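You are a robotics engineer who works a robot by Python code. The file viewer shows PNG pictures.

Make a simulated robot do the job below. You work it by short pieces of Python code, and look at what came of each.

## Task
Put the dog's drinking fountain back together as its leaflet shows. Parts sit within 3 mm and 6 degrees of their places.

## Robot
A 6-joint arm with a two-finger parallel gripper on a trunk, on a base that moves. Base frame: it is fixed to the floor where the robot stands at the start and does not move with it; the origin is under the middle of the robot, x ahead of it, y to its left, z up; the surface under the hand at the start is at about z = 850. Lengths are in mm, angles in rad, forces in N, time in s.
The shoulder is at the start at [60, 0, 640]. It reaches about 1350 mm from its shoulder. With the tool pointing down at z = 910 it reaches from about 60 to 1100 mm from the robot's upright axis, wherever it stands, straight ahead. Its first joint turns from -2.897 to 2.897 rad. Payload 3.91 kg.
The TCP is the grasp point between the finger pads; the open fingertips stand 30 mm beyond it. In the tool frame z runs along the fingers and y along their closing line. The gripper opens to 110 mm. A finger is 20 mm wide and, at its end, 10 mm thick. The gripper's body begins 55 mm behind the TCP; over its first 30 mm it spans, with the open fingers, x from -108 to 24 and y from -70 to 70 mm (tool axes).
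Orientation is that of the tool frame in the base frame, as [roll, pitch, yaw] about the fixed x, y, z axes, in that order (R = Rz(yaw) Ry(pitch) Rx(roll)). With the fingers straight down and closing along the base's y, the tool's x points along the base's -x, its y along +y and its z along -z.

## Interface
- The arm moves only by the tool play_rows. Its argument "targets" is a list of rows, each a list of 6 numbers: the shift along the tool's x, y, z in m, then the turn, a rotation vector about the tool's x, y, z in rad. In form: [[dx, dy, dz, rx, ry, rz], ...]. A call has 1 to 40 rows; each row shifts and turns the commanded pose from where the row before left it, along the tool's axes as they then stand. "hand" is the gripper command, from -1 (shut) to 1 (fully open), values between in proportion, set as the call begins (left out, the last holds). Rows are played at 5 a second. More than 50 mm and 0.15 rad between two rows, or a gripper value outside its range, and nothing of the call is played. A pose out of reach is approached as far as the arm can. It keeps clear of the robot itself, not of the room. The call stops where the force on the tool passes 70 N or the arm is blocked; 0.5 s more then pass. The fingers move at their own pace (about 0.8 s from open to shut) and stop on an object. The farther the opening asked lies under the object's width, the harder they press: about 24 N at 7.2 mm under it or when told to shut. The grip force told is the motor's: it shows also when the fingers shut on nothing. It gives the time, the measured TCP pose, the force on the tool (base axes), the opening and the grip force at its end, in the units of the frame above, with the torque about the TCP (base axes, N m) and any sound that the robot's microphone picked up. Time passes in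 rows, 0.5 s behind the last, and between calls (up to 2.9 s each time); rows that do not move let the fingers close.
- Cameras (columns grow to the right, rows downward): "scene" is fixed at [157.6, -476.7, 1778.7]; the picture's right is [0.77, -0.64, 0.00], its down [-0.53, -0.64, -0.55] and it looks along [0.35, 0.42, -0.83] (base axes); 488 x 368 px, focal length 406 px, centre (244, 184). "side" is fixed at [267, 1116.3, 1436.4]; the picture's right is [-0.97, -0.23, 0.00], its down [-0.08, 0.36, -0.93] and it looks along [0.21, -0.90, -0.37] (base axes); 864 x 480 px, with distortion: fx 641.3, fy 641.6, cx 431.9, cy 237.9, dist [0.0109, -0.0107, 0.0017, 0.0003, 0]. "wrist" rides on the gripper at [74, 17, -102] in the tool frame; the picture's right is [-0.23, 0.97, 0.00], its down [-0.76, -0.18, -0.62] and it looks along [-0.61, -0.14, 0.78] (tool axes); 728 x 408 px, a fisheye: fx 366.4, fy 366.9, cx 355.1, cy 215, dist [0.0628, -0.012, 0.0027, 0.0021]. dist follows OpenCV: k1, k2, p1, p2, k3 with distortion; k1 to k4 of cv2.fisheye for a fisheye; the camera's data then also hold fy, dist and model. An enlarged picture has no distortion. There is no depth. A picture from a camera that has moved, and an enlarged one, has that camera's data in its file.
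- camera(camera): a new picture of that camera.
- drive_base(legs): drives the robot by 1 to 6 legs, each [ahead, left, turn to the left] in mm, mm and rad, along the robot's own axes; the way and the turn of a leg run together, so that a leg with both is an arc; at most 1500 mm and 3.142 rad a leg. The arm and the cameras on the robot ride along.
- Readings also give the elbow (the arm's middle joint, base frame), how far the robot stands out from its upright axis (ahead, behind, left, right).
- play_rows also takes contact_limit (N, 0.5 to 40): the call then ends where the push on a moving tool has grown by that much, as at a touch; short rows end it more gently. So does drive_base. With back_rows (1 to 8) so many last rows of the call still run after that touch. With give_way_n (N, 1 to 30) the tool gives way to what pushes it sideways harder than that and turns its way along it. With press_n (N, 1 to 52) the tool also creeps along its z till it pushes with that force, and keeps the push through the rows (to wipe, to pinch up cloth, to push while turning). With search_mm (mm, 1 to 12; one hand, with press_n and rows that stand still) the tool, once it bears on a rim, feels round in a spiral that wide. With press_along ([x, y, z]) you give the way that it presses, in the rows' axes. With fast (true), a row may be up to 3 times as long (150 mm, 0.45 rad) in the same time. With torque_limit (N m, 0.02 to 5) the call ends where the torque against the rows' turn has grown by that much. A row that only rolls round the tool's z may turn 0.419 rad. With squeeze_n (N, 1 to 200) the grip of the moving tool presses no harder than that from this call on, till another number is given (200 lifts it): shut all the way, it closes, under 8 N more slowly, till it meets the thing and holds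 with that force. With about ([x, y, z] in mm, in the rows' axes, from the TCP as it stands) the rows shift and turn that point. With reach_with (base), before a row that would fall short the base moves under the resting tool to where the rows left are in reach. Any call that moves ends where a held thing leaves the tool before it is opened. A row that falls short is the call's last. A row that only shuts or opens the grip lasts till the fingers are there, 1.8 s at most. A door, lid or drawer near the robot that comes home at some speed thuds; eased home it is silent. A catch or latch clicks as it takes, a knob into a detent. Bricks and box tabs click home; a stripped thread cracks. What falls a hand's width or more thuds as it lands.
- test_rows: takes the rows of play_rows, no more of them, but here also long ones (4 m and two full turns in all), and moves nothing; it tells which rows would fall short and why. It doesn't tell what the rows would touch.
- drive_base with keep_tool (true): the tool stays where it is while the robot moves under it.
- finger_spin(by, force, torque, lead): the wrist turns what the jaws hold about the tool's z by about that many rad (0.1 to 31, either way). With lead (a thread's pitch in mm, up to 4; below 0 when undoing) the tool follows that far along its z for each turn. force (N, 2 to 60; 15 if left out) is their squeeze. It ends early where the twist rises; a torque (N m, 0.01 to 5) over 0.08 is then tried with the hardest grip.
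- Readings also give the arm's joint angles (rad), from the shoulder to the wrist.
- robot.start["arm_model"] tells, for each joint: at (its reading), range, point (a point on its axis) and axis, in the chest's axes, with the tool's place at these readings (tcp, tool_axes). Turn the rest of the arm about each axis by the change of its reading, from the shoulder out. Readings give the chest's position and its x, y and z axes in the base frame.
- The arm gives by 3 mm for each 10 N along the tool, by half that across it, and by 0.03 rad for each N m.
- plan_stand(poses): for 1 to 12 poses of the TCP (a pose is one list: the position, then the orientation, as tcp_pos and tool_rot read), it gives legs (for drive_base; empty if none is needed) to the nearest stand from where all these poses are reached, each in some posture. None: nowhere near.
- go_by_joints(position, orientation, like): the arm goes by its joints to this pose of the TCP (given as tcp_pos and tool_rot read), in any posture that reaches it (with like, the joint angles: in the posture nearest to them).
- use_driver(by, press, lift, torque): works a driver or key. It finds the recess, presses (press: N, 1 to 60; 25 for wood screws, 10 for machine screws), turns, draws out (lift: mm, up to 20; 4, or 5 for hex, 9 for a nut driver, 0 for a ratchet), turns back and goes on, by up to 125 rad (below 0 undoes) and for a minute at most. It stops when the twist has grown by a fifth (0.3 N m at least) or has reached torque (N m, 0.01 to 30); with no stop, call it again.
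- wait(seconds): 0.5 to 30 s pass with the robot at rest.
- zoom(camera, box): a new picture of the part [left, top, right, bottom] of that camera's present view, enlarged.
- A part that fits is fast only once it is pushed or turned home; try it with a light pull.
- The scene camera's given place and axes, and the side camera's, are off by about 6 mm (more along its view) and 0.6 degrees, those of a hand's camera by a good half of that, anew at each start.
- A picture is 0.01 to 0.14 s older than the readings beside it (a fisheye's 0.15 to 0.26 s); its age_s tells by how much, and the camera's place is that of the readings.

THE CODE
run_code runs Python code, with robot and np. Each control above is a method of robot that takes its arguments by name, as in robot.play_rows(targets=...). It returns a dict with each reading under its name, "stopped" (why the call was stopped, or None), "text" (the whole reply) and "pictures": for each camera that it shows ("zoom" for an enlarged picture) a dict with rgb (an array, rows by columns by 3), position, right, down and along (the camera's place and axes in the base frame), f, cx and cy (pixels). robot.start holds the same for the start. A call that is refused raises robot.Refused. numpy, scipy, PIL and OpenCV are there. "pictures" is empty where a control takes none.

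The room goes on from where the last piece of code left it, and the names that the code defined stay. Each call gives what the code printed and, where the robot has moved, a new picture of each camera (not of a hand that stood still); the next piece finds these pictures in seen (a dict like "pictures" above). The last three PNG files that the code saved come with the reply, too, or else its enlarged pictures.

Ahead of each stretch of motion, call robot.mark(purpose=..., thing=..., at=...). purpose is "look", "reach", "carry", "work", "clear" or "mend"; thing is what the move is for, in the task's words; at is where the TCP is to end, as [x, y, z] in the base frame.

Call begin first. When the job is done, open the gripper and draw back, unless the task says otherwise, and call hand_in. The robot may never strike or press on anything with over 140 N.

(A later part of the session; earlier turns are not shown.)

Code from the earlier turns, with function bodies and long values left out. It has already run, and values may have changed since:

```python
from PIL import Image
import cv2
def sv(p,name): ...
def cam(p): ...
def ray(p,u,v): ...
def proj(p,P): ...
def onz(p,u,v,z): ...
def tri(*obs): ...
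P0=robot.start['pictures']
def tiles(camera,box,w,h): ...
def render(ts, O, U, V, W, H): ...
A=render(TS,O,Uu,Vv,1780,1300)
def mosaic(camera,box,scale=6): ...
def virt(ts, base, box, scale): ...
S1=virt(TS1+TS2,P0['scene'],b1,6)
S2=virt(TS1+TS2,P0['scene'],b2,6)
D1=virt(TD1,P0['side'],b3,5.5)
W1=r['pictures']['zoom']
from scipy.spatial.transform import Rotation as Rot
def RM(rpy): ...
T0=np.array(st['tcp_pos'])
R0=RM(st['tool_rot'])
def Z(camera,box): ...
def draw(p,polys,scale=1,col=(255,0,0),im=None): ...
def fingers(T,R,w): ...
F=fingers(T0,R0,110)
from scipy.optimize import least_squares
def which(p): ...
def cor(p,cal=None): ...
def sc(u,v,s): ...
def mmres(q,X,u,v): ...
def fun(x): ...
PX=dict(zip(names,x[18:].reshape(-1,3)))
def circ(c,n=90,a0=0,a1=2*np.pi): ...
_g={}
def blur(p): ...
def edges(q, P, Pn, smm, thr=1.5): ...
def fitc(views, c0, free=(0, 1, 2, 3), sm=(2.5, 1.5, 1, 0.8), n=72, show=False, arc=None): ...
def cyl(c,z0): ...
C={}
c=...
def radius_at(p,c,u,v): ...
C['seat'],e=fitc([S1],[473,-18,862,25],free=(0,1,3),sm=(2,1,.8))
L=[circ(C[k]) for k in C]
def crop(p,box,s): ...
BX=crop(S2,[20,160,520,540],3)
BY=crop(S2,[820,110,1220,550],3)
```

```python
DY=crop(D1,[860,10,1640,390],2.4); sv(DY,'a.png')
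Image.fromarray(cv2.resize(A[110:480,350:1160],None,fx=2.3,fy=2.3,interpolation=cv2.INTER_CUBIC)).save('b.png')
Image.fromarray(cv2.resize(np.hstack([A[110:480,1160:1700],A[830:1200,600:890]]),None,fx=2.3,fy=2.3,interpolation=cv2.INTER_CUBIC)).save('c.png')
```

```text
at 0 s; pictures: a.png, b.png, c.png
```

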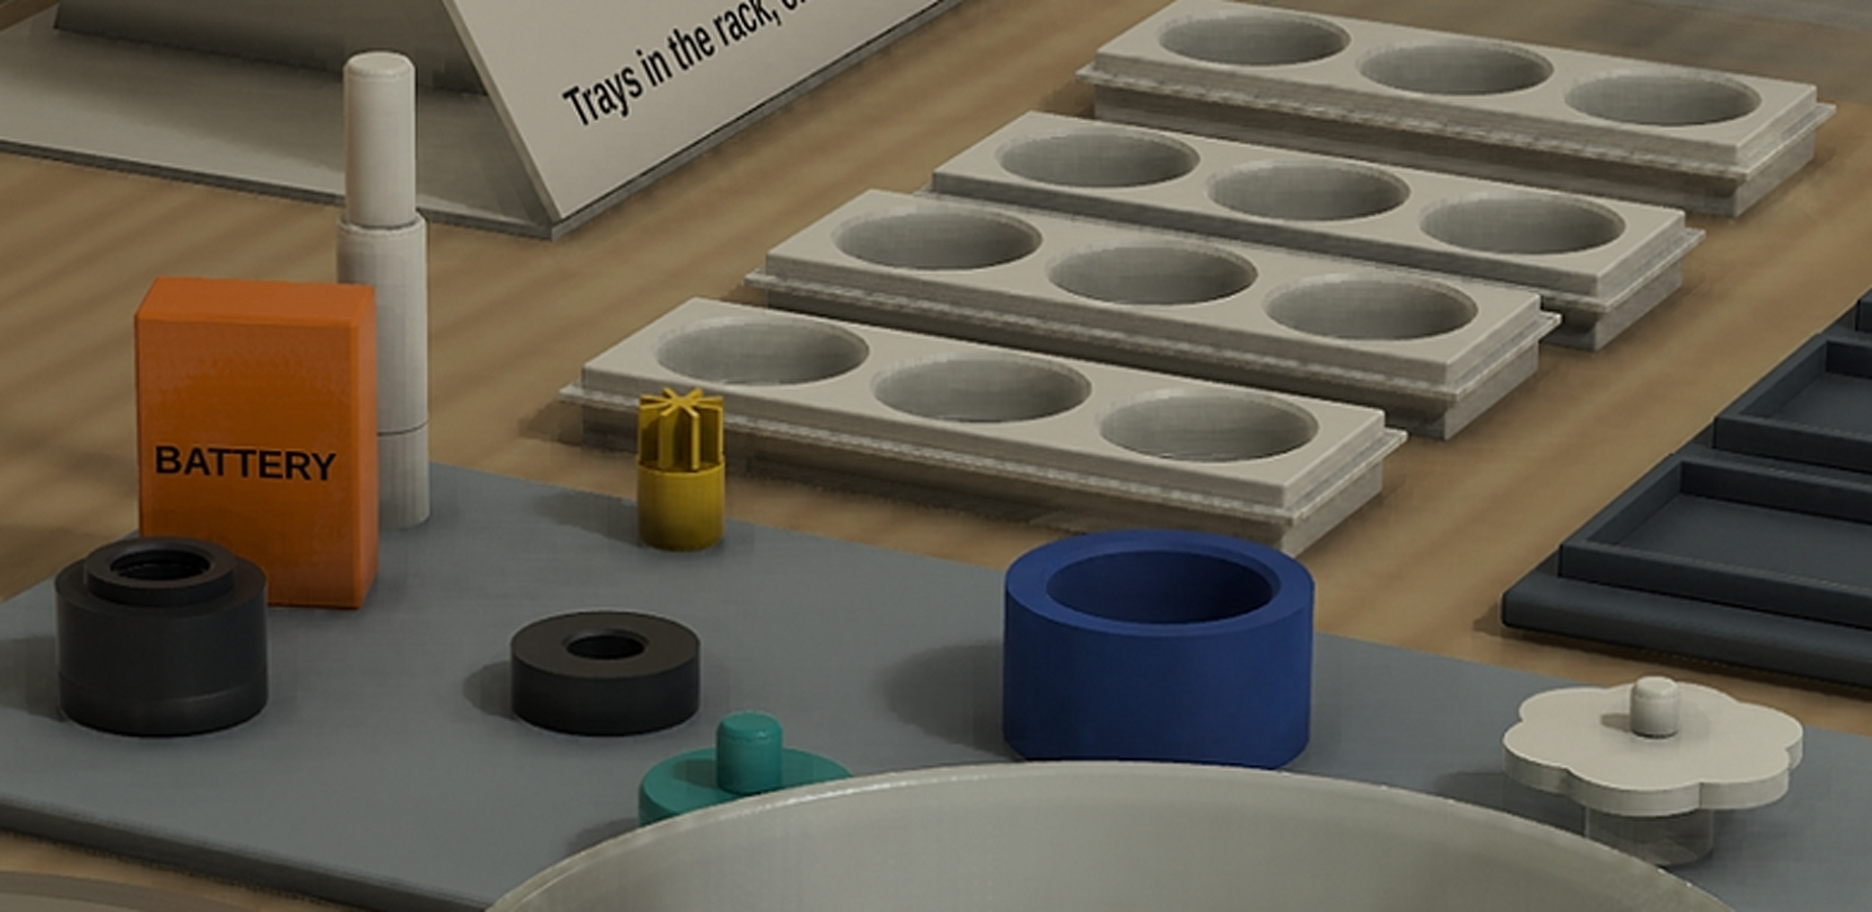

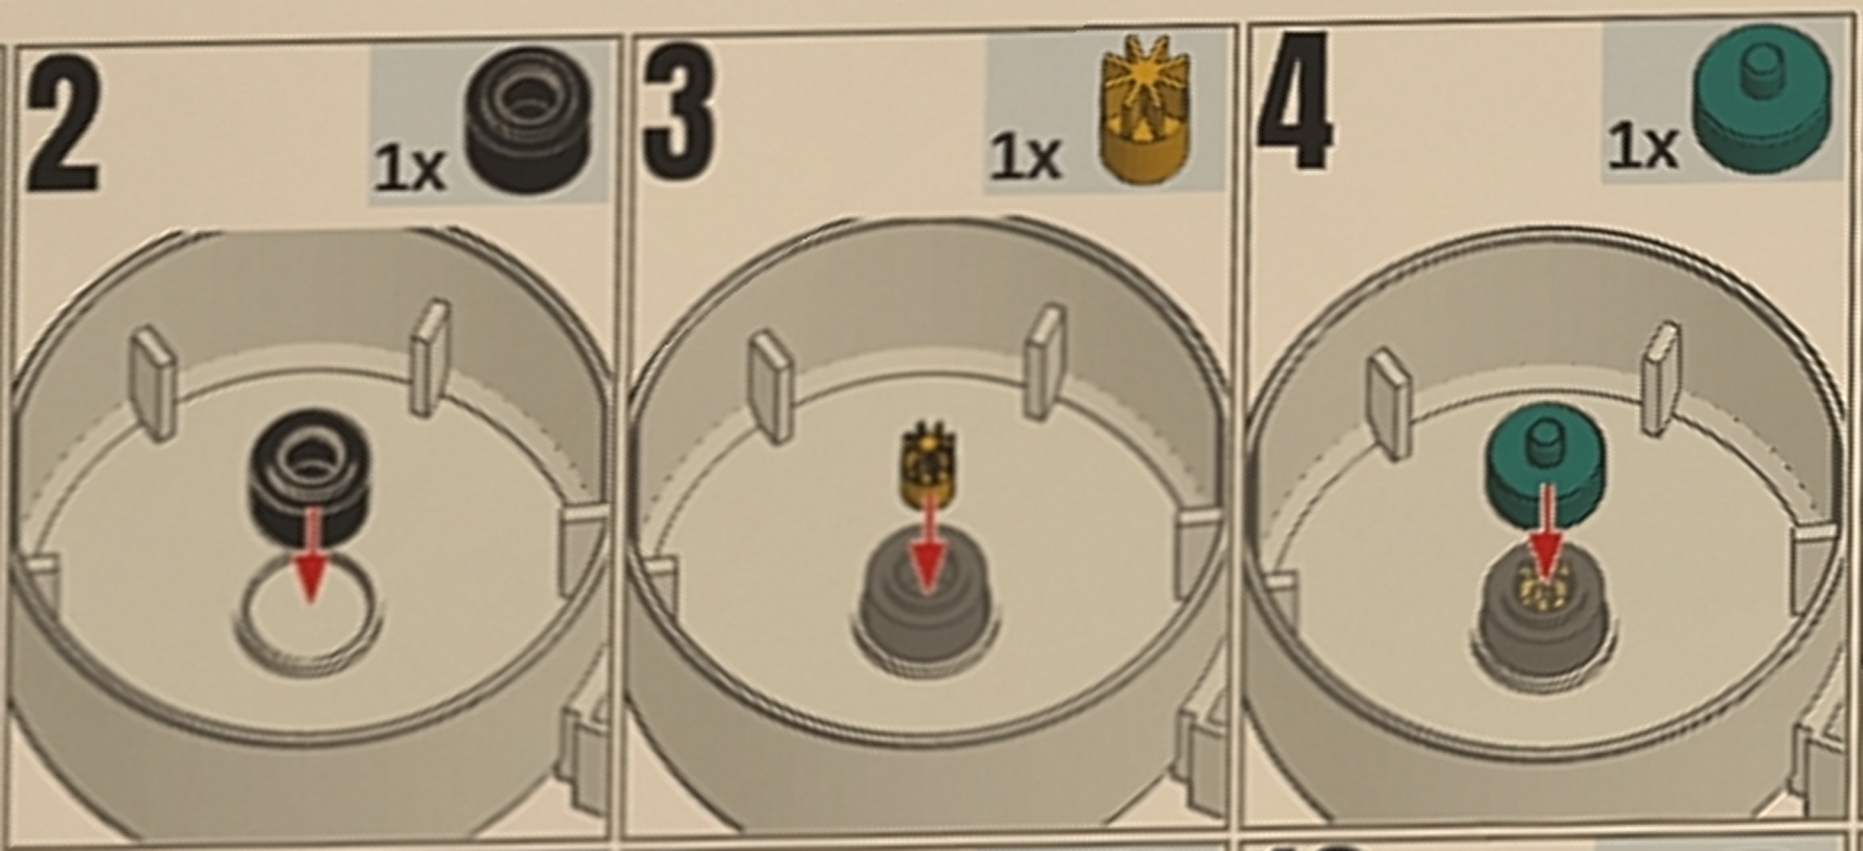

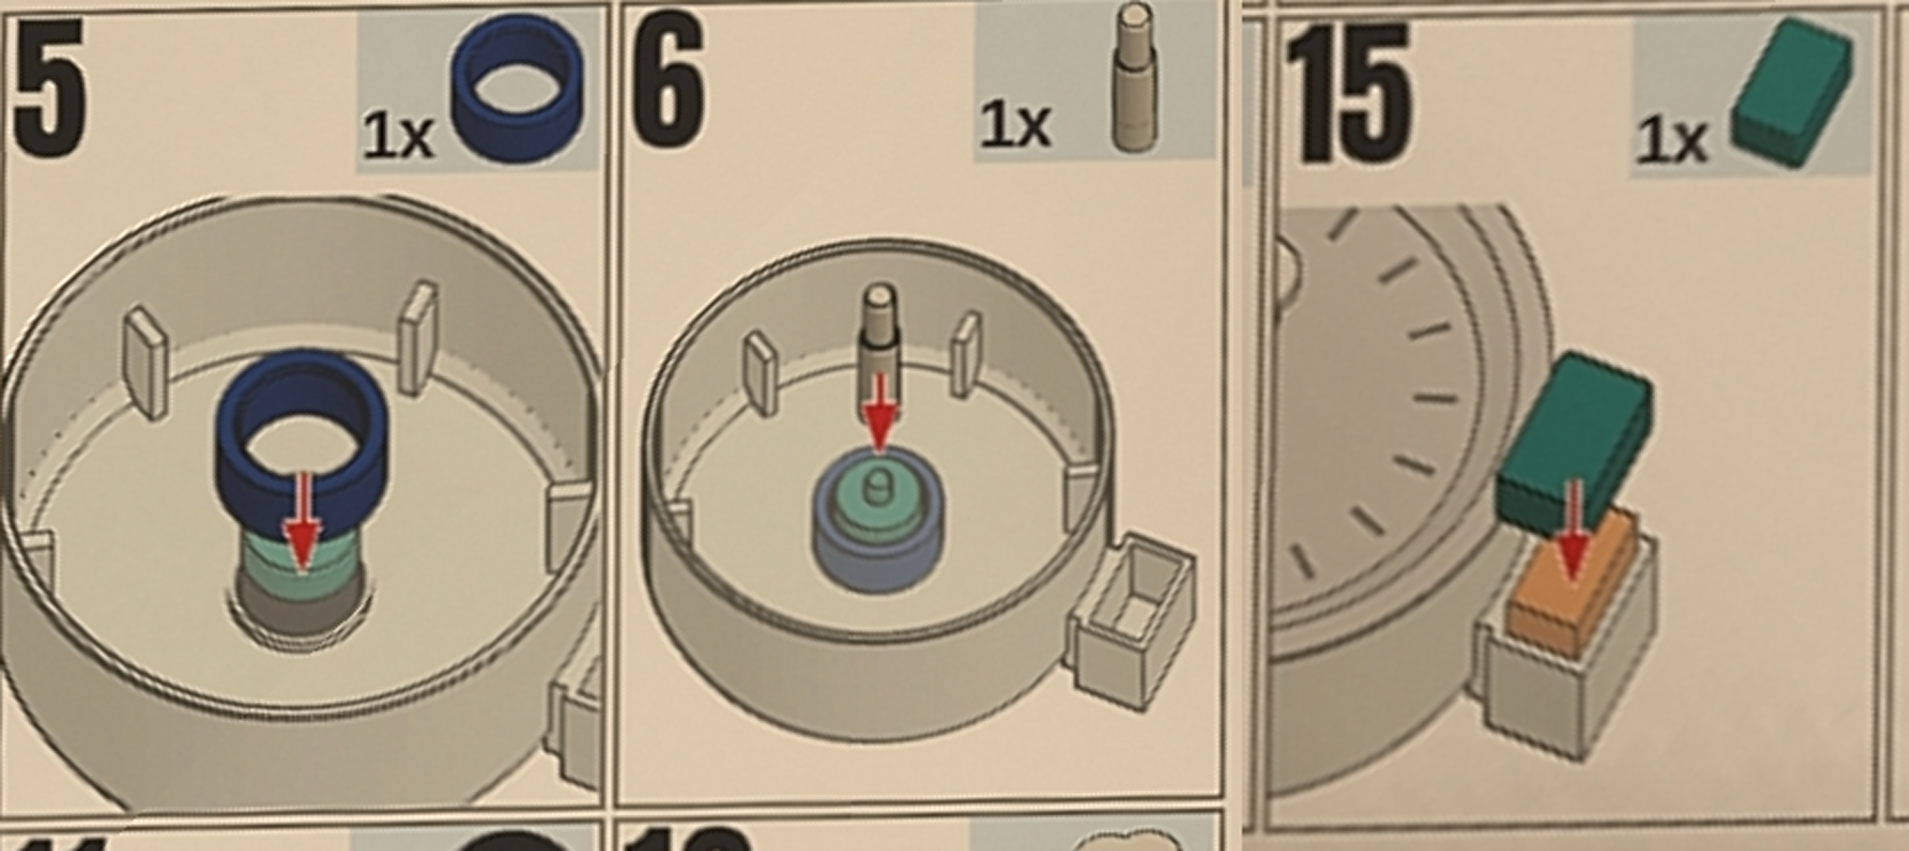

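```python
def height(q,xy,u,v):
    f=lambda z:(proj(q,[xy[0],xy[1],z[0]])[0]-[u,v])
    r=least_squares(f,[880.]); return r.x[0],r.fun
def rect(P):
    P=np.array(P); c=P.mean(0); a=(P[1]-P[0]+P[2]-P[3])/2; b=(P[3]-P[0]+P[2]-P[1])/2
    return c.round(1),np.linalg.norm(a).round(1),np.degrees(np.arctan2(a[1],a[0])).round(1),np.linalg.norm(b).round(1),np.degrees(np.arctan2(b[1],b[0])).round(1)
q=cor(BX)
for b,t in[((167,556),(163,407)),((508,405),(517,247))]:
    X=onz(q,*b,850.5); print('box',X,height(q,X,*t))
for b,t in[((999,802),(1014,733)),((1213,895),(1228,828))]:
    X=onz(q,*b,856.2); print('bcov',X,height(q,X,*t))
qy=cor(BY); qd=cor(DY)
Bt=[tri((qy,*a),(qd,*b))[0] for a,b in[((724,255),(135,316)),((880,366),(157,278)),((697,584),(376,286)),((549,464),(358,324))]]
print(np.array(Bt),rect(Bt))
print('batbottom',tri((qy,415,660),(qd,359,609)))
for z in(893,895): print(rect([onz(q,*a,z) for a in[(57,208),(408,53),(517,247),(163,407)]]),rect([onz(q,*a,z) for a in[(88,216),(392,83),(478,238),(173,373)]]))
for z in(874,877): print(rect([onz(q,*a,z) for a in[(1014,733),(1153,415),(1370,505),(1228,828)]]))
print('pumpbody',fitc([S2,D1],[714.6,-320.9,880,19.5],free=(2,3),sm=(1.5,1,.7)), fitc([(S2,2.2,4.5),(D1,.6,3.2)],[714.6,-320.9,856,19.5],free=(2,3),sm=(1.5,1,.7)))
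print('cover',fitc([S2,(D1,3.5,6.2)],[586.4,-260.6,873,19.5],sm=(2,1,.7)))
print('cap',fitc([S2],[*onz(cor(BX),513,953,870),10.5],free=(0,1,3),sm=(1,.7)),fitc([(S2,2.6,4.8)],[*onz(cor(BX),513,990,856.2),11],free=(0,1),sm=(1,.7)))
ic=tri((qy,566,1121),(qd,681,402))[0]; print('imp',ic)
for a in[(572,1058),(623,1091),(638,1142),(613,1180),(560,1186),(512,1155),(497,1102),(523,1065)]:
    d=onz(qy,*a,ic[2])-ic; print(np.hypot(*d[:2]).round(1),np.degrees(np.arctan2(d[1],d[0])).round(1)%45,end=' | ')
print()
for nm,xy,uv in[('tube step',(701,-430.7),(381,222)),('tube line',(701,-430.7),(385,424)),('imp step',ic,(681,462)),('flowerpl',(431.2,-316),(1654,726))]: print(nm,height(qd,xy,*uv))
qs=cor(S1)
for a in[(1160,583),(845,559),(1030,449),(973,701),(885,481),(1126,666)]:
    d=onz(qs,*a,854)-C['lid15'][:3]; print(np.hypot(*d[:2]).round(1),np.degrees(np.arctan2(d[1],d[0])).round(1)%20,end=' | ')
def topview(p,c,z,half,s=8):
    return render([cor(p)],np.array([c[0]+half,c[1]+half,z]),np.array([0,-1/s,0]),np.array([-1/s,0,0]),int(2*half*s),int(2*half*s))
Image.fromarray(topview(S2,(431.2,-316),877,40,10)).save('a.png')
```

```text
box [ 414.864 -148.723  850.5  ] (np.float64(897.9388126758214), array([ 1.026, -0.02 ]))
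box [ 465.196 -161.572  850.5  ] (np.float64(899.2731993157923), array([2.34 , 0.168]))
bcov [ 475.438 -248.434  856.2  ] (np.float64(879.5805581100782), array([0.625, 0.142]))
bcov [ 488.147 -275.897  856.2  ] (np.float64(878.9530448270341), array([4.626, 1.384]))
[[ 733.717 -370.664  916.513]
 [ 736.193 -393.699  916.568]
 [ 693.047 -397.888  916.878]
 [ 691.04  -375.265  917.095]] (array([ 713.5, -384.4,  916.8]), np.float64(22.9), np.float64(-84.4), np.float64(43.1), np.float64(-174.2))
batbottom (array([ 691.337, -375.731,  858.091]), [np.float64(0.2685537106812692), np.float64(0.26855371068112327)])
(array([ 445.5, -137.3,  893. ]), np.float64(52.5), np.float64(-13.6), np.float64(32.3), np.float64(-103.8)) (array([ 445.2, -136.9,  893. ]), np.float64(45.2), np.float64(-14.0), np.float64(25.7), np.float64(-103.8))
(array([ 444.9, -138.1,  895. ]), np.float64(52.4), np.float64(-13.6), np.float64(32.2), np.float64(-103.8)) (array([ 444.6, -137.7,  895. ]), np.float64(45.1), np.float64(-14.0), np.float64(25.6), np.float64(-103.8))
(array([ 506.4, -250.3,  874. ]), np.float64(50.3), np.float64(24.4), np.float64(30.4), np.float64(-65.4))
(array([ 505.2, -251. ,  877. ]), np.float64(50.1), np.float64(24.4), np.float64(30.3), np.float64(-65.4))
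pumpbody (array([ 714.6  , -320.9  ,  881.54 ,   19.946]), (0.08, 110, 138)) (array([ 714.6  , -320.9  ,  857.523,   19.638]), (0.06, 141, 144))
cover (array([ 586.778, -261.14 ,  875.154,   19.242]), (0.08, 126, 143))
cap (array([ 408.835, -226.39 ,  870.   ,   10.87 ]), (0.06, 64, 72)) (array([ 408.2 , -226.72,  856.2 ,   11.  ]), (0.11, 65, 72))
imp [ 640.045 -431.2    886.005]
8.8 33.0 | 9.1 31.7 | 9.0 33.0 | 8.8 35.2 | 8.7 34.30000000000001 | 8.7 35.0 | 8.5 32.2 | 8.4 31.900000000000006 | 
tube step (np.float64(918.8966599412519), array([-0.623,  0.009]))
tube line (np.float64(876.5406469622939), array([-1.629,  0.024]))
imp step (np.float64(873.3256933064836), array([-0.572,  0.001]))
flowerpl (np.float64(879.6708796579129), array([0.864, 0.039]))
71.2 14.299999999999997 | 71.1 15.199999999999989 | 71.3 13.899999999999999 | 72.0 14.599999999999994 | 70.4 14.799999999999997 | 71.6 14.299999999999997 |
at 0 s; pictures: a.png
```

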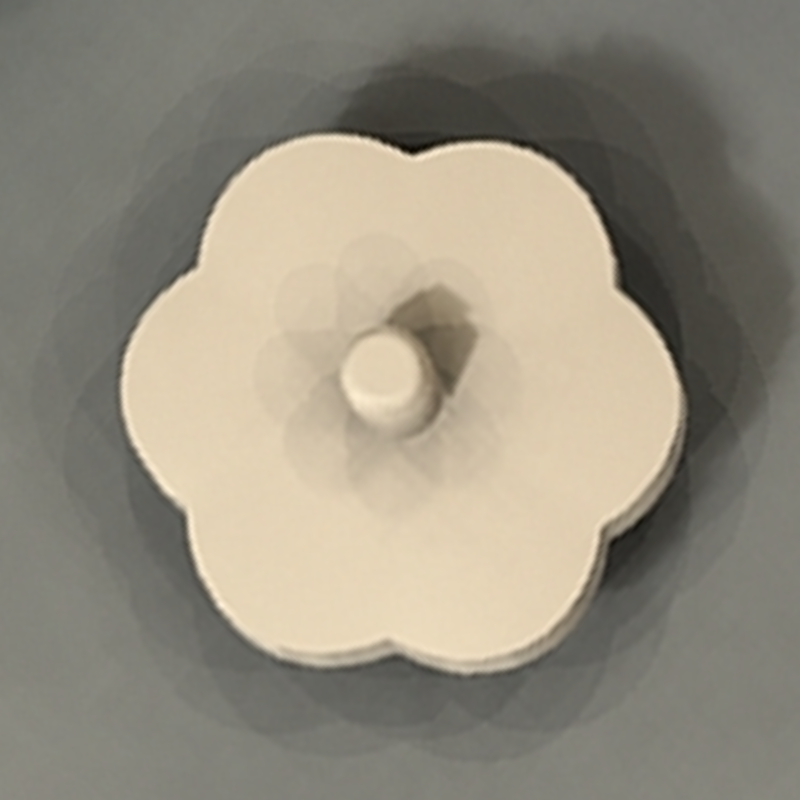

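```python
HS=Z('scene',[200,0,330,98]); HD=Z('side',[255,70,435,230])
def boxl(x0,x1,y0,y1,z0,z1,T,R):
    o=[]
    for z in(z0,z1): o.append(np.array([[x0,y0,z],[x1,y0,z],[x1,y1,z],[x0,y1,z],[x0,y0,z]],float)@R.T+T)
    for x in(x0,x1):
        for y in(y0,y1): o.append(np.array([[x,y,z0],[x,y,z1]],float)@R.T+T)
    return o
L=boxl(-108,-60,-30,30,-75,-140,T0,R0)+boxl(-24,24,-58,58,-55,-72,T0,R0)+boxl(-11,11,55,70,5,-45,T0,R0)+boxl(-11,11,-55,-70,5,-45,T0,R0)
Image.fromarray(draw(cor(HS),L,3)).save('a.png');Image.fromarray(draw(cor(HD),L,2)).save('b.png')
```

```text
at 0 s; pictures: a.png, b.png
```

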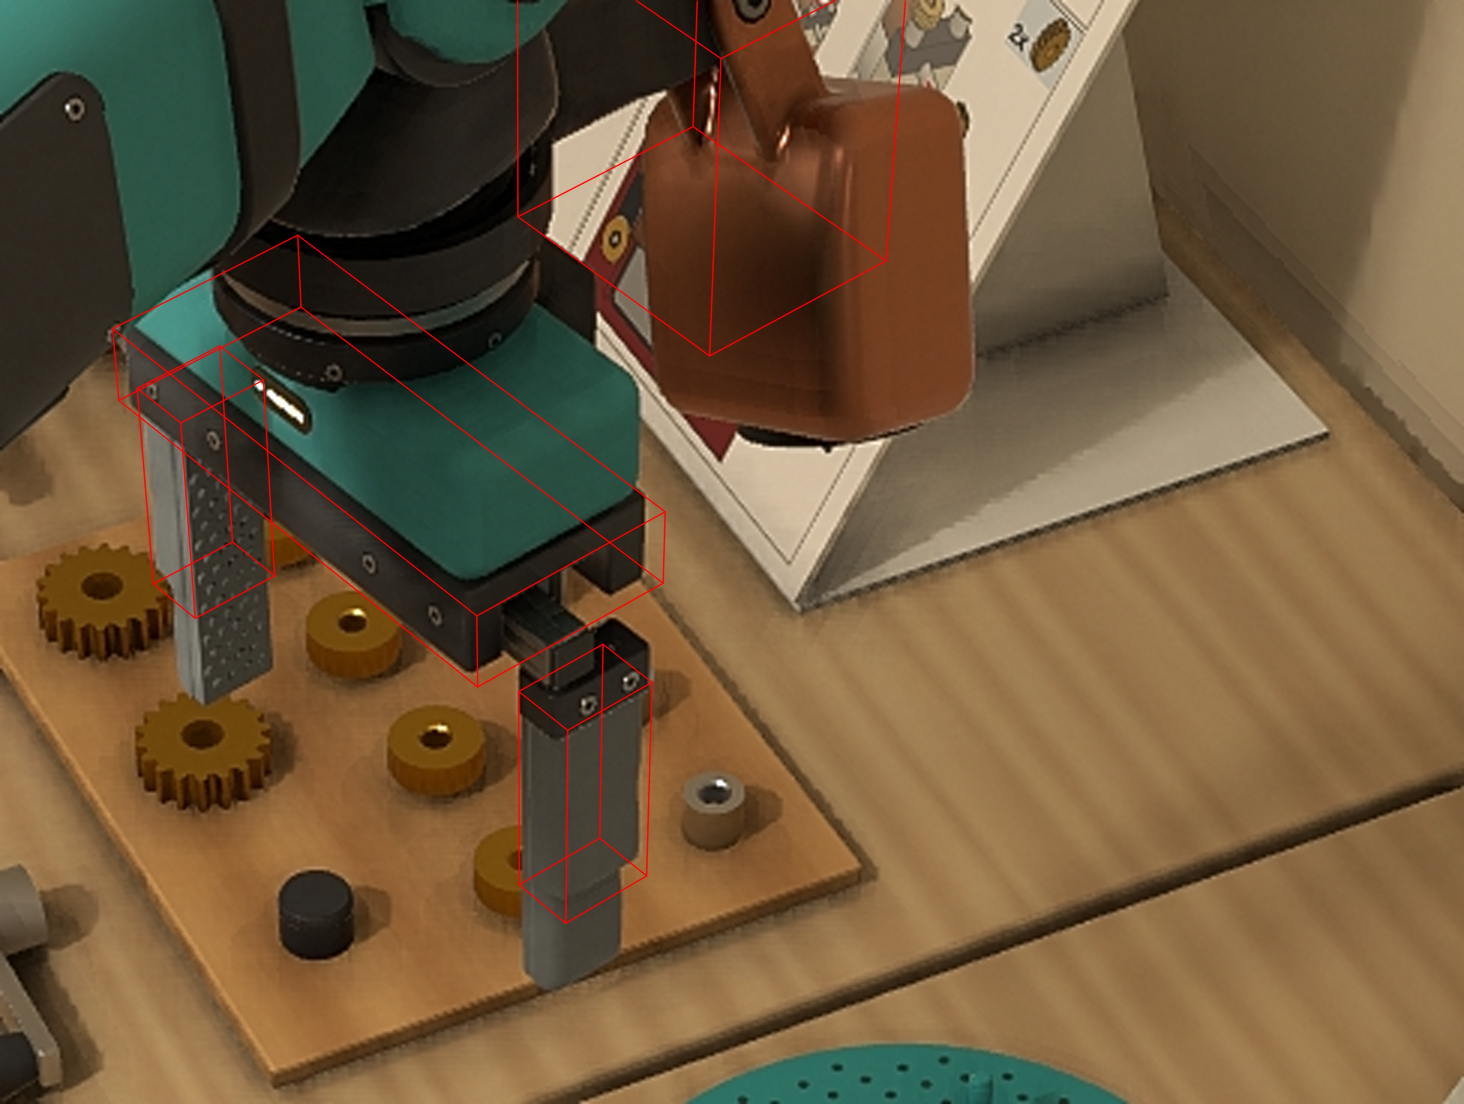

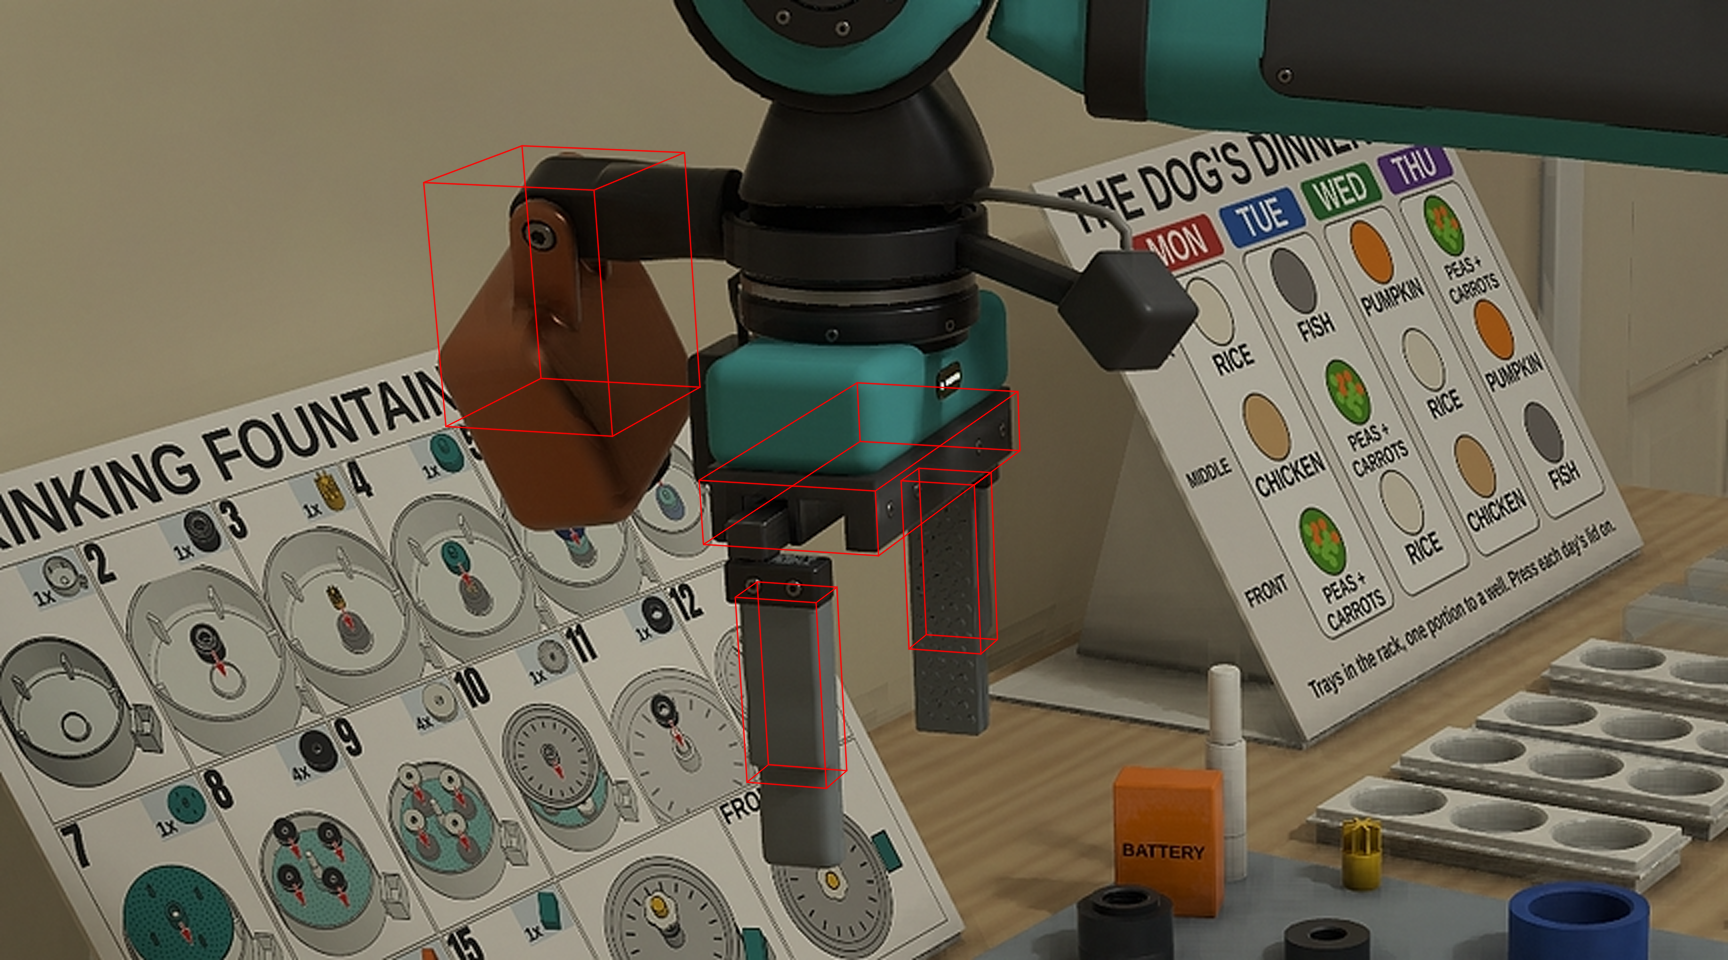

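```python
cur=dict(robot.start)
RD=np.array([[-1.,0,0],[0,1,0],[0,0,-1]])
def RP(psi): return Rot.from_euler('z',psi,degrees=True).as_matrix()@RD
def pose(): return np.array(cur['tcp_pos'],float),RM(cur['tool_rot'])
def psi_of(R): 
    M=R@RD.T; return np.degrees(np.arctan2(M[1,0],M[0,0]))
def hand(w): return float(np.clip(w/55-1,-1,1))
LOG=[]
def upd(r,tag=''):
    global cur
    cur=r; T,R=pose(); LOG.append((tag,{k:v for k,v in r.items() if k!='pictures'}))
    extra=[l for l in r['text'].split('\n') if not any(l.startswith(k) for k in('time','tcp_pos','tool_rot','ft_force','moment','gripper_','joint angles','elbow','robot x','stands out','chest'))]
    print(tag,'t',r['time'],'T',T,'psi %.1f'%psi_of(R),'tilt',R[:2,2].round(4),'F',r['ft_force'],'M',r['moment'],'w',r['gripper_width'],'gf',r['gripper_force'],'STOP:',r['stopped'],extra)
    return r
def dense(W,rad=45):
    W=[np.array(w,float) for w in W]; W=[W[0]]+[b for a,b in zip(W[:-1],W[1:]) if np.linalg.norm(b-a)>1e-6]
    if len(W)==1: return np.array([W[0],W[0]+1e-6])
    out=[W[0]]
    for i in range(1,len(W)-1):
        a,b,c=W[i-1],W[i],W[i+1]; la,lc=np.linalg.norm(a-b),np.linalg.norm(c-b)
        ra=min(rad,la*(0.75 if i==1 else .5)); rc=min(rad,lc*(0.75 if i==len(W)-2 else .5))
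        p0=b+(a-b)/la*ra; p2=b+(c-b)/lc*rc
        for t in np.linspace(0,1,20): out.append((1-t)**2*p0+2*t*(1-t)*b+t*t*p2)
    out.append(W[-1]); out=np.array(out)
    s=np.r_[0,np.cumsum(np.linalg.norm(np.diff(out,axis=0),axis=1))]+np.arange(len(out))*1e-9
    ss=np.linspace(0,s[-1],400); return np.stack([np.interp(ss,s,out[:,k]) for k in range(3)],1)
def plan(W,psi=None,vmax=44,acc=14,rad=45,turn=(0.08,0.92),R1=None):
    T,R=pose(); P=dense([T]+list(W),rad)
    s=np.r_[0,np.cumsum(np.linalg.norm(np.diff(P,axis=0),axis=1))]; Ls=s[-1]
    if R1 is None: R1=R if psi is None else RP(psi)
    rv=Rot.from_matrix(R1@R.T).as_rotvec(); ang=np.linalg.norm(rv)
    v=np.minimum(vmax,np.sqrt(2*acc*np.minimum(s,Ls-s)+1.0)); ds=np.diff(s)
    t=np.r_[0,np.cumsum(ds/((v[1:]+v[:-1])/2))]
    n=max(1,int(np.ceil(t[-1])),int(np.ceil(ang/0.135*1.25/(turn[1]-turn[0]))) if ang>0.05 else 1)
    tt=np.linspace(0,1,n+1); Q=np.stack([np.interp(tt*t[-1],t,P[:,k]) for k in range(3)],1)
    u=np.clip((tt-turn[0])/(turn[1]-turn[0]),0,1); u=0.5*u+0.5*(3*u*u-2*u**3); u[-1]=1
    Rs=[Rot.from_rotvec(rv*x).as_matrix()@R for x in u]
    rows=[list(Rs[i].T@(Q[i+1]-Q[i])/1000)+list(Rot.from_matrix(Rs[i].T@Rs[i+1]).as_rotvec()) for i in range(n)]
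    return [[float(x) for x in r] for r in rows],Q
ZR=[0.]*6
def go(W,psi=None,w=None,pre=0,post=0,tag='',kw={},**k):
    rows,Q=plan(W,psi,**k); rows=[ZR]*pre+rows+[ZR]*post
    a=dict(kw)
    if w is not None: a['hand']=hand(w)
    return upd(robot.play_rows(targets=rows,**a),tag)
def mark(p,t,at): robot.mark(purpose=p,thing=t,at=[float(x) for x in at])
pump=np.array([714.6,-320.9])
W=[[*pump,1040],[*pump,960]]
rows,Q=plan(W,40,rad=90); print(Q.round(0)); print(robot.test_rows(targets=rows)['text'])
mark('reach','pump (step 2)',[*pump,898])
go(W,40,w=56,rad=90)
print(cur.keys())
```

```text
[[ 639.  147. 1121.]
 [ 640.  140. 1120.]
 [ 643.  121. 1116.]
 [ 648.   89. 1111.]
 [ 655.   48. 1104.]
 [ 661.    8. 1097.]
 [ 668.  -33. 1090.]
 [ 675.  -74. 1083.]
 [ 681. -115. 1076.]
 [ 688. -156. 1069.]
 [ 694. -197. 1062.]
 [ 701. -237. 1054.]
 [ 707. -277. 1042.]
 [ 713. -309. 1018.]
 [ 715. -321.  987.]
 [ 715. -321.  967.]
 [ 715. -321.  960.]]
every row is in reach
 t 4.4 T [ 713.9 -324.7  959.5] psi 39.9 tilt [0.003 0.001] F [-0.1, -0.4, -0.3] M [0.02, 0.0, 0.01] w 56.5 gf 0.1 STOP: None ["joints allow a turn about the tool's z of: [4.014, -1.745]"]
dict_keys(['stopped', 'text', 'time', 'tcp_pos', 'tool_rot', 'ft_force', 'moment', 'gripper_width', 'gripper_force', 'joint angles', 'elbow', "joints allow a turn about the tool's z of", 'robot x, y, heading', 'stands out', 'chest position', 'chest axes', 'pictures'])
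at 4 s; pictures: scene, wrist, side
```

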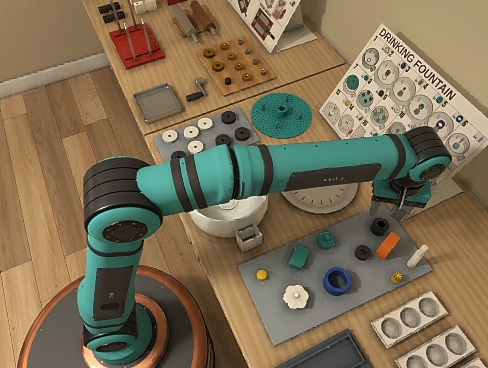

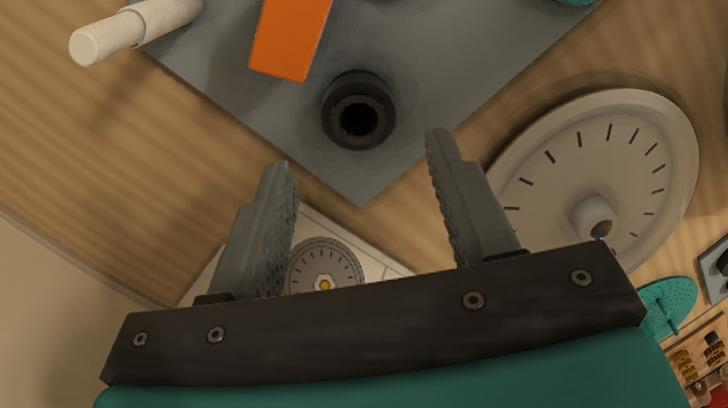

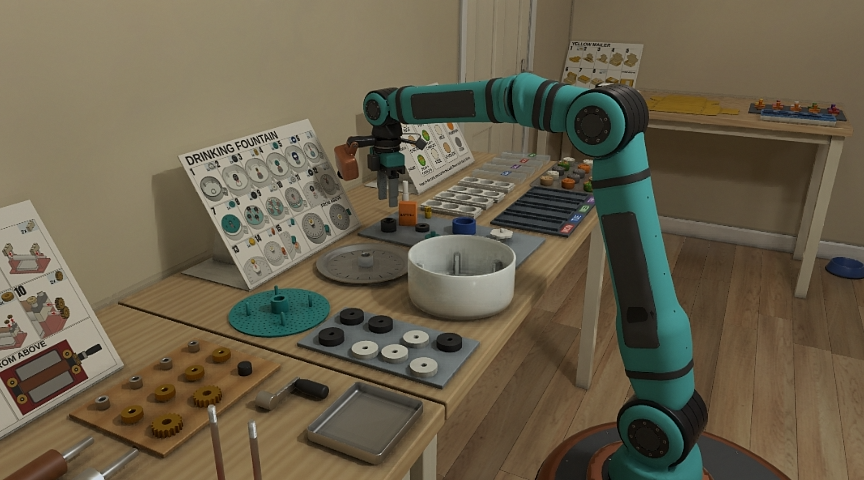

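```python
WM=np.stack([P0['wrist'][k] for k in('right','down','along')],1); 
Mt=R0.T@WM; pt_=R0.T@(P0['wrist']['position']-T0); print(Mt,pt_)
def tool_of(p):
    M=np.stack([p[k] for k in('right','down','along')],1); R=M@np.linalg.inv(Mt); u,_,vt=np.linalg.svd(R); R=u@vt
    return np.array(p['position'])-R@pt_,R
print(tool_of(cur['pictures']['wrist'])[0],tool_of(seen['wrist'])[0],psi_of(tool_of(seen['wrist'])[1]))
print(cur['joint angles'],cur['robot x, y, heading'],cur['chest position'],cur['chest axes'])
def ZA(camera,X,half=None):
    base=seen['wrist'] if camera=='wrist' else P0[camera]
    u,v=proj(cor(base),X)[0]; W,H={'scene':(488,368),'side':(864,480),'wrist':(728,408)}[camera]
    w,h={'scene':(81,61),'side':(144,80),'wrist':(160,160)}[camera]
    if half: w=h=2*half
    x0=np.clip(u-w/2,0,W-w); y0=np.clip(v-h/2,0,H-h)
    return Z(camera,[x0,y0,int(x0)+w,int(y0)+h])
a=ZA('wrist',[*pump,895],half=130); b=ZA('scene',[*pump,915]); c=ZA('side',[*pump,915])
T,R=tool_of(a); print(T)
F=fingers(T,R,56.5)+[circ(C['pump15']),circ(C['pump10']),circ([*pump,881.5,19.9])]
Image.fromarray(draw(cor(a),F,2)).save('a.png');Image.fromarray(draw(cor(b),F,3)).save('b.png');Image.fromarray(draw(cor(c),F,2)).save('c.png')
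```

```text
[[-0.228 -0.761 -0.607]
 [ 0.974 -0.179 -0.141]
 [-0.001 -0.623  0.782]] [  72.789   17.683 -101.61 ]
Traceback (most recent call last):
  File "code15", line 6, in <module>
    print(tool_of(cur['pictures']['wrist'])[0],tool_of(seen['wrist'])[0],psi_of(tool_of(seen['wrist'])[1]))
                  ~~~~~~~~~~~~~~~^^^^^^^^^
KeyError: 'wrist'
at 4 s; pictures: none, as the robot has not moved
```

```python
print(tool_of(seen['wrist'])[0],psi_of(tool_of(seen['wrist'])[1]),tool_of(seen['wrist'])[1][:,2])
print(cur['joint angles'],cur['robot x, y, heading'],cur['chest position'],cur['chest axes'])
def ZA(camera,X,half=None):
    base=robot.camera(camera='wrist')['pictures']['wrist'] if camera=='wrist' else P0[camera]
    u,v=proj(cor(base),X)[0]; W,H={'scene':(488,368),'side':(864,480),'wrist':(728,408)}[camera]
    w,h={'scene':(81,61),'side':(144,80),'wrist':(160,160)}[camera]
    if half: w=h=2*half
    x0=np.clip(u-w/2,0,W-w); y0=np.clip(v-h/2,0,H-h)
    return Z(camera,[x0,y0,int(x0)+w,int(y0)+h])
rr=robot.camera(camera='wrist'); print(rr.keys(),rr['text'])
a=ZA('wrist',[*pump,895],half=130); b=ZA('scene',[*pump,915]); c=ZA('side',[*pump,915])
T,R=tool_of(a); print(T)
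F=fingers(T,R,56.5)+[circ(C['pump15']),circ(C['pump10']),circ([*pump,881.5,19.9])]
Image.fromarray(draw(cor(a),F,2)).save('a.png');Image.fromarray(draw(cor(b),F,3)).save('b.png');Image.fromarray(draw(cor(c),F,2)).save('c.png')
```

```text
[ 714.628 -323.686  960.247] 39.94059102923434 [ 0.002  0.001 -1.   ]
[0.461, 0.225, 0.0, 1.503, 0.002, 1.412, -1.157] [-2.6, 1.2, -0.002] [62.6, -0.2, 638.6] [[1.0, 0.0, -0.0037], [0.0, 1.0, 0.0014], [0.0037, -0.0014, 1.0]]
dict_keys(['stopped', 'text', 'taken', 'pictures']) taken
[ 714.628 -323.686  960.247]
at 4 s; pictures: a.png, b.png, c.png
```

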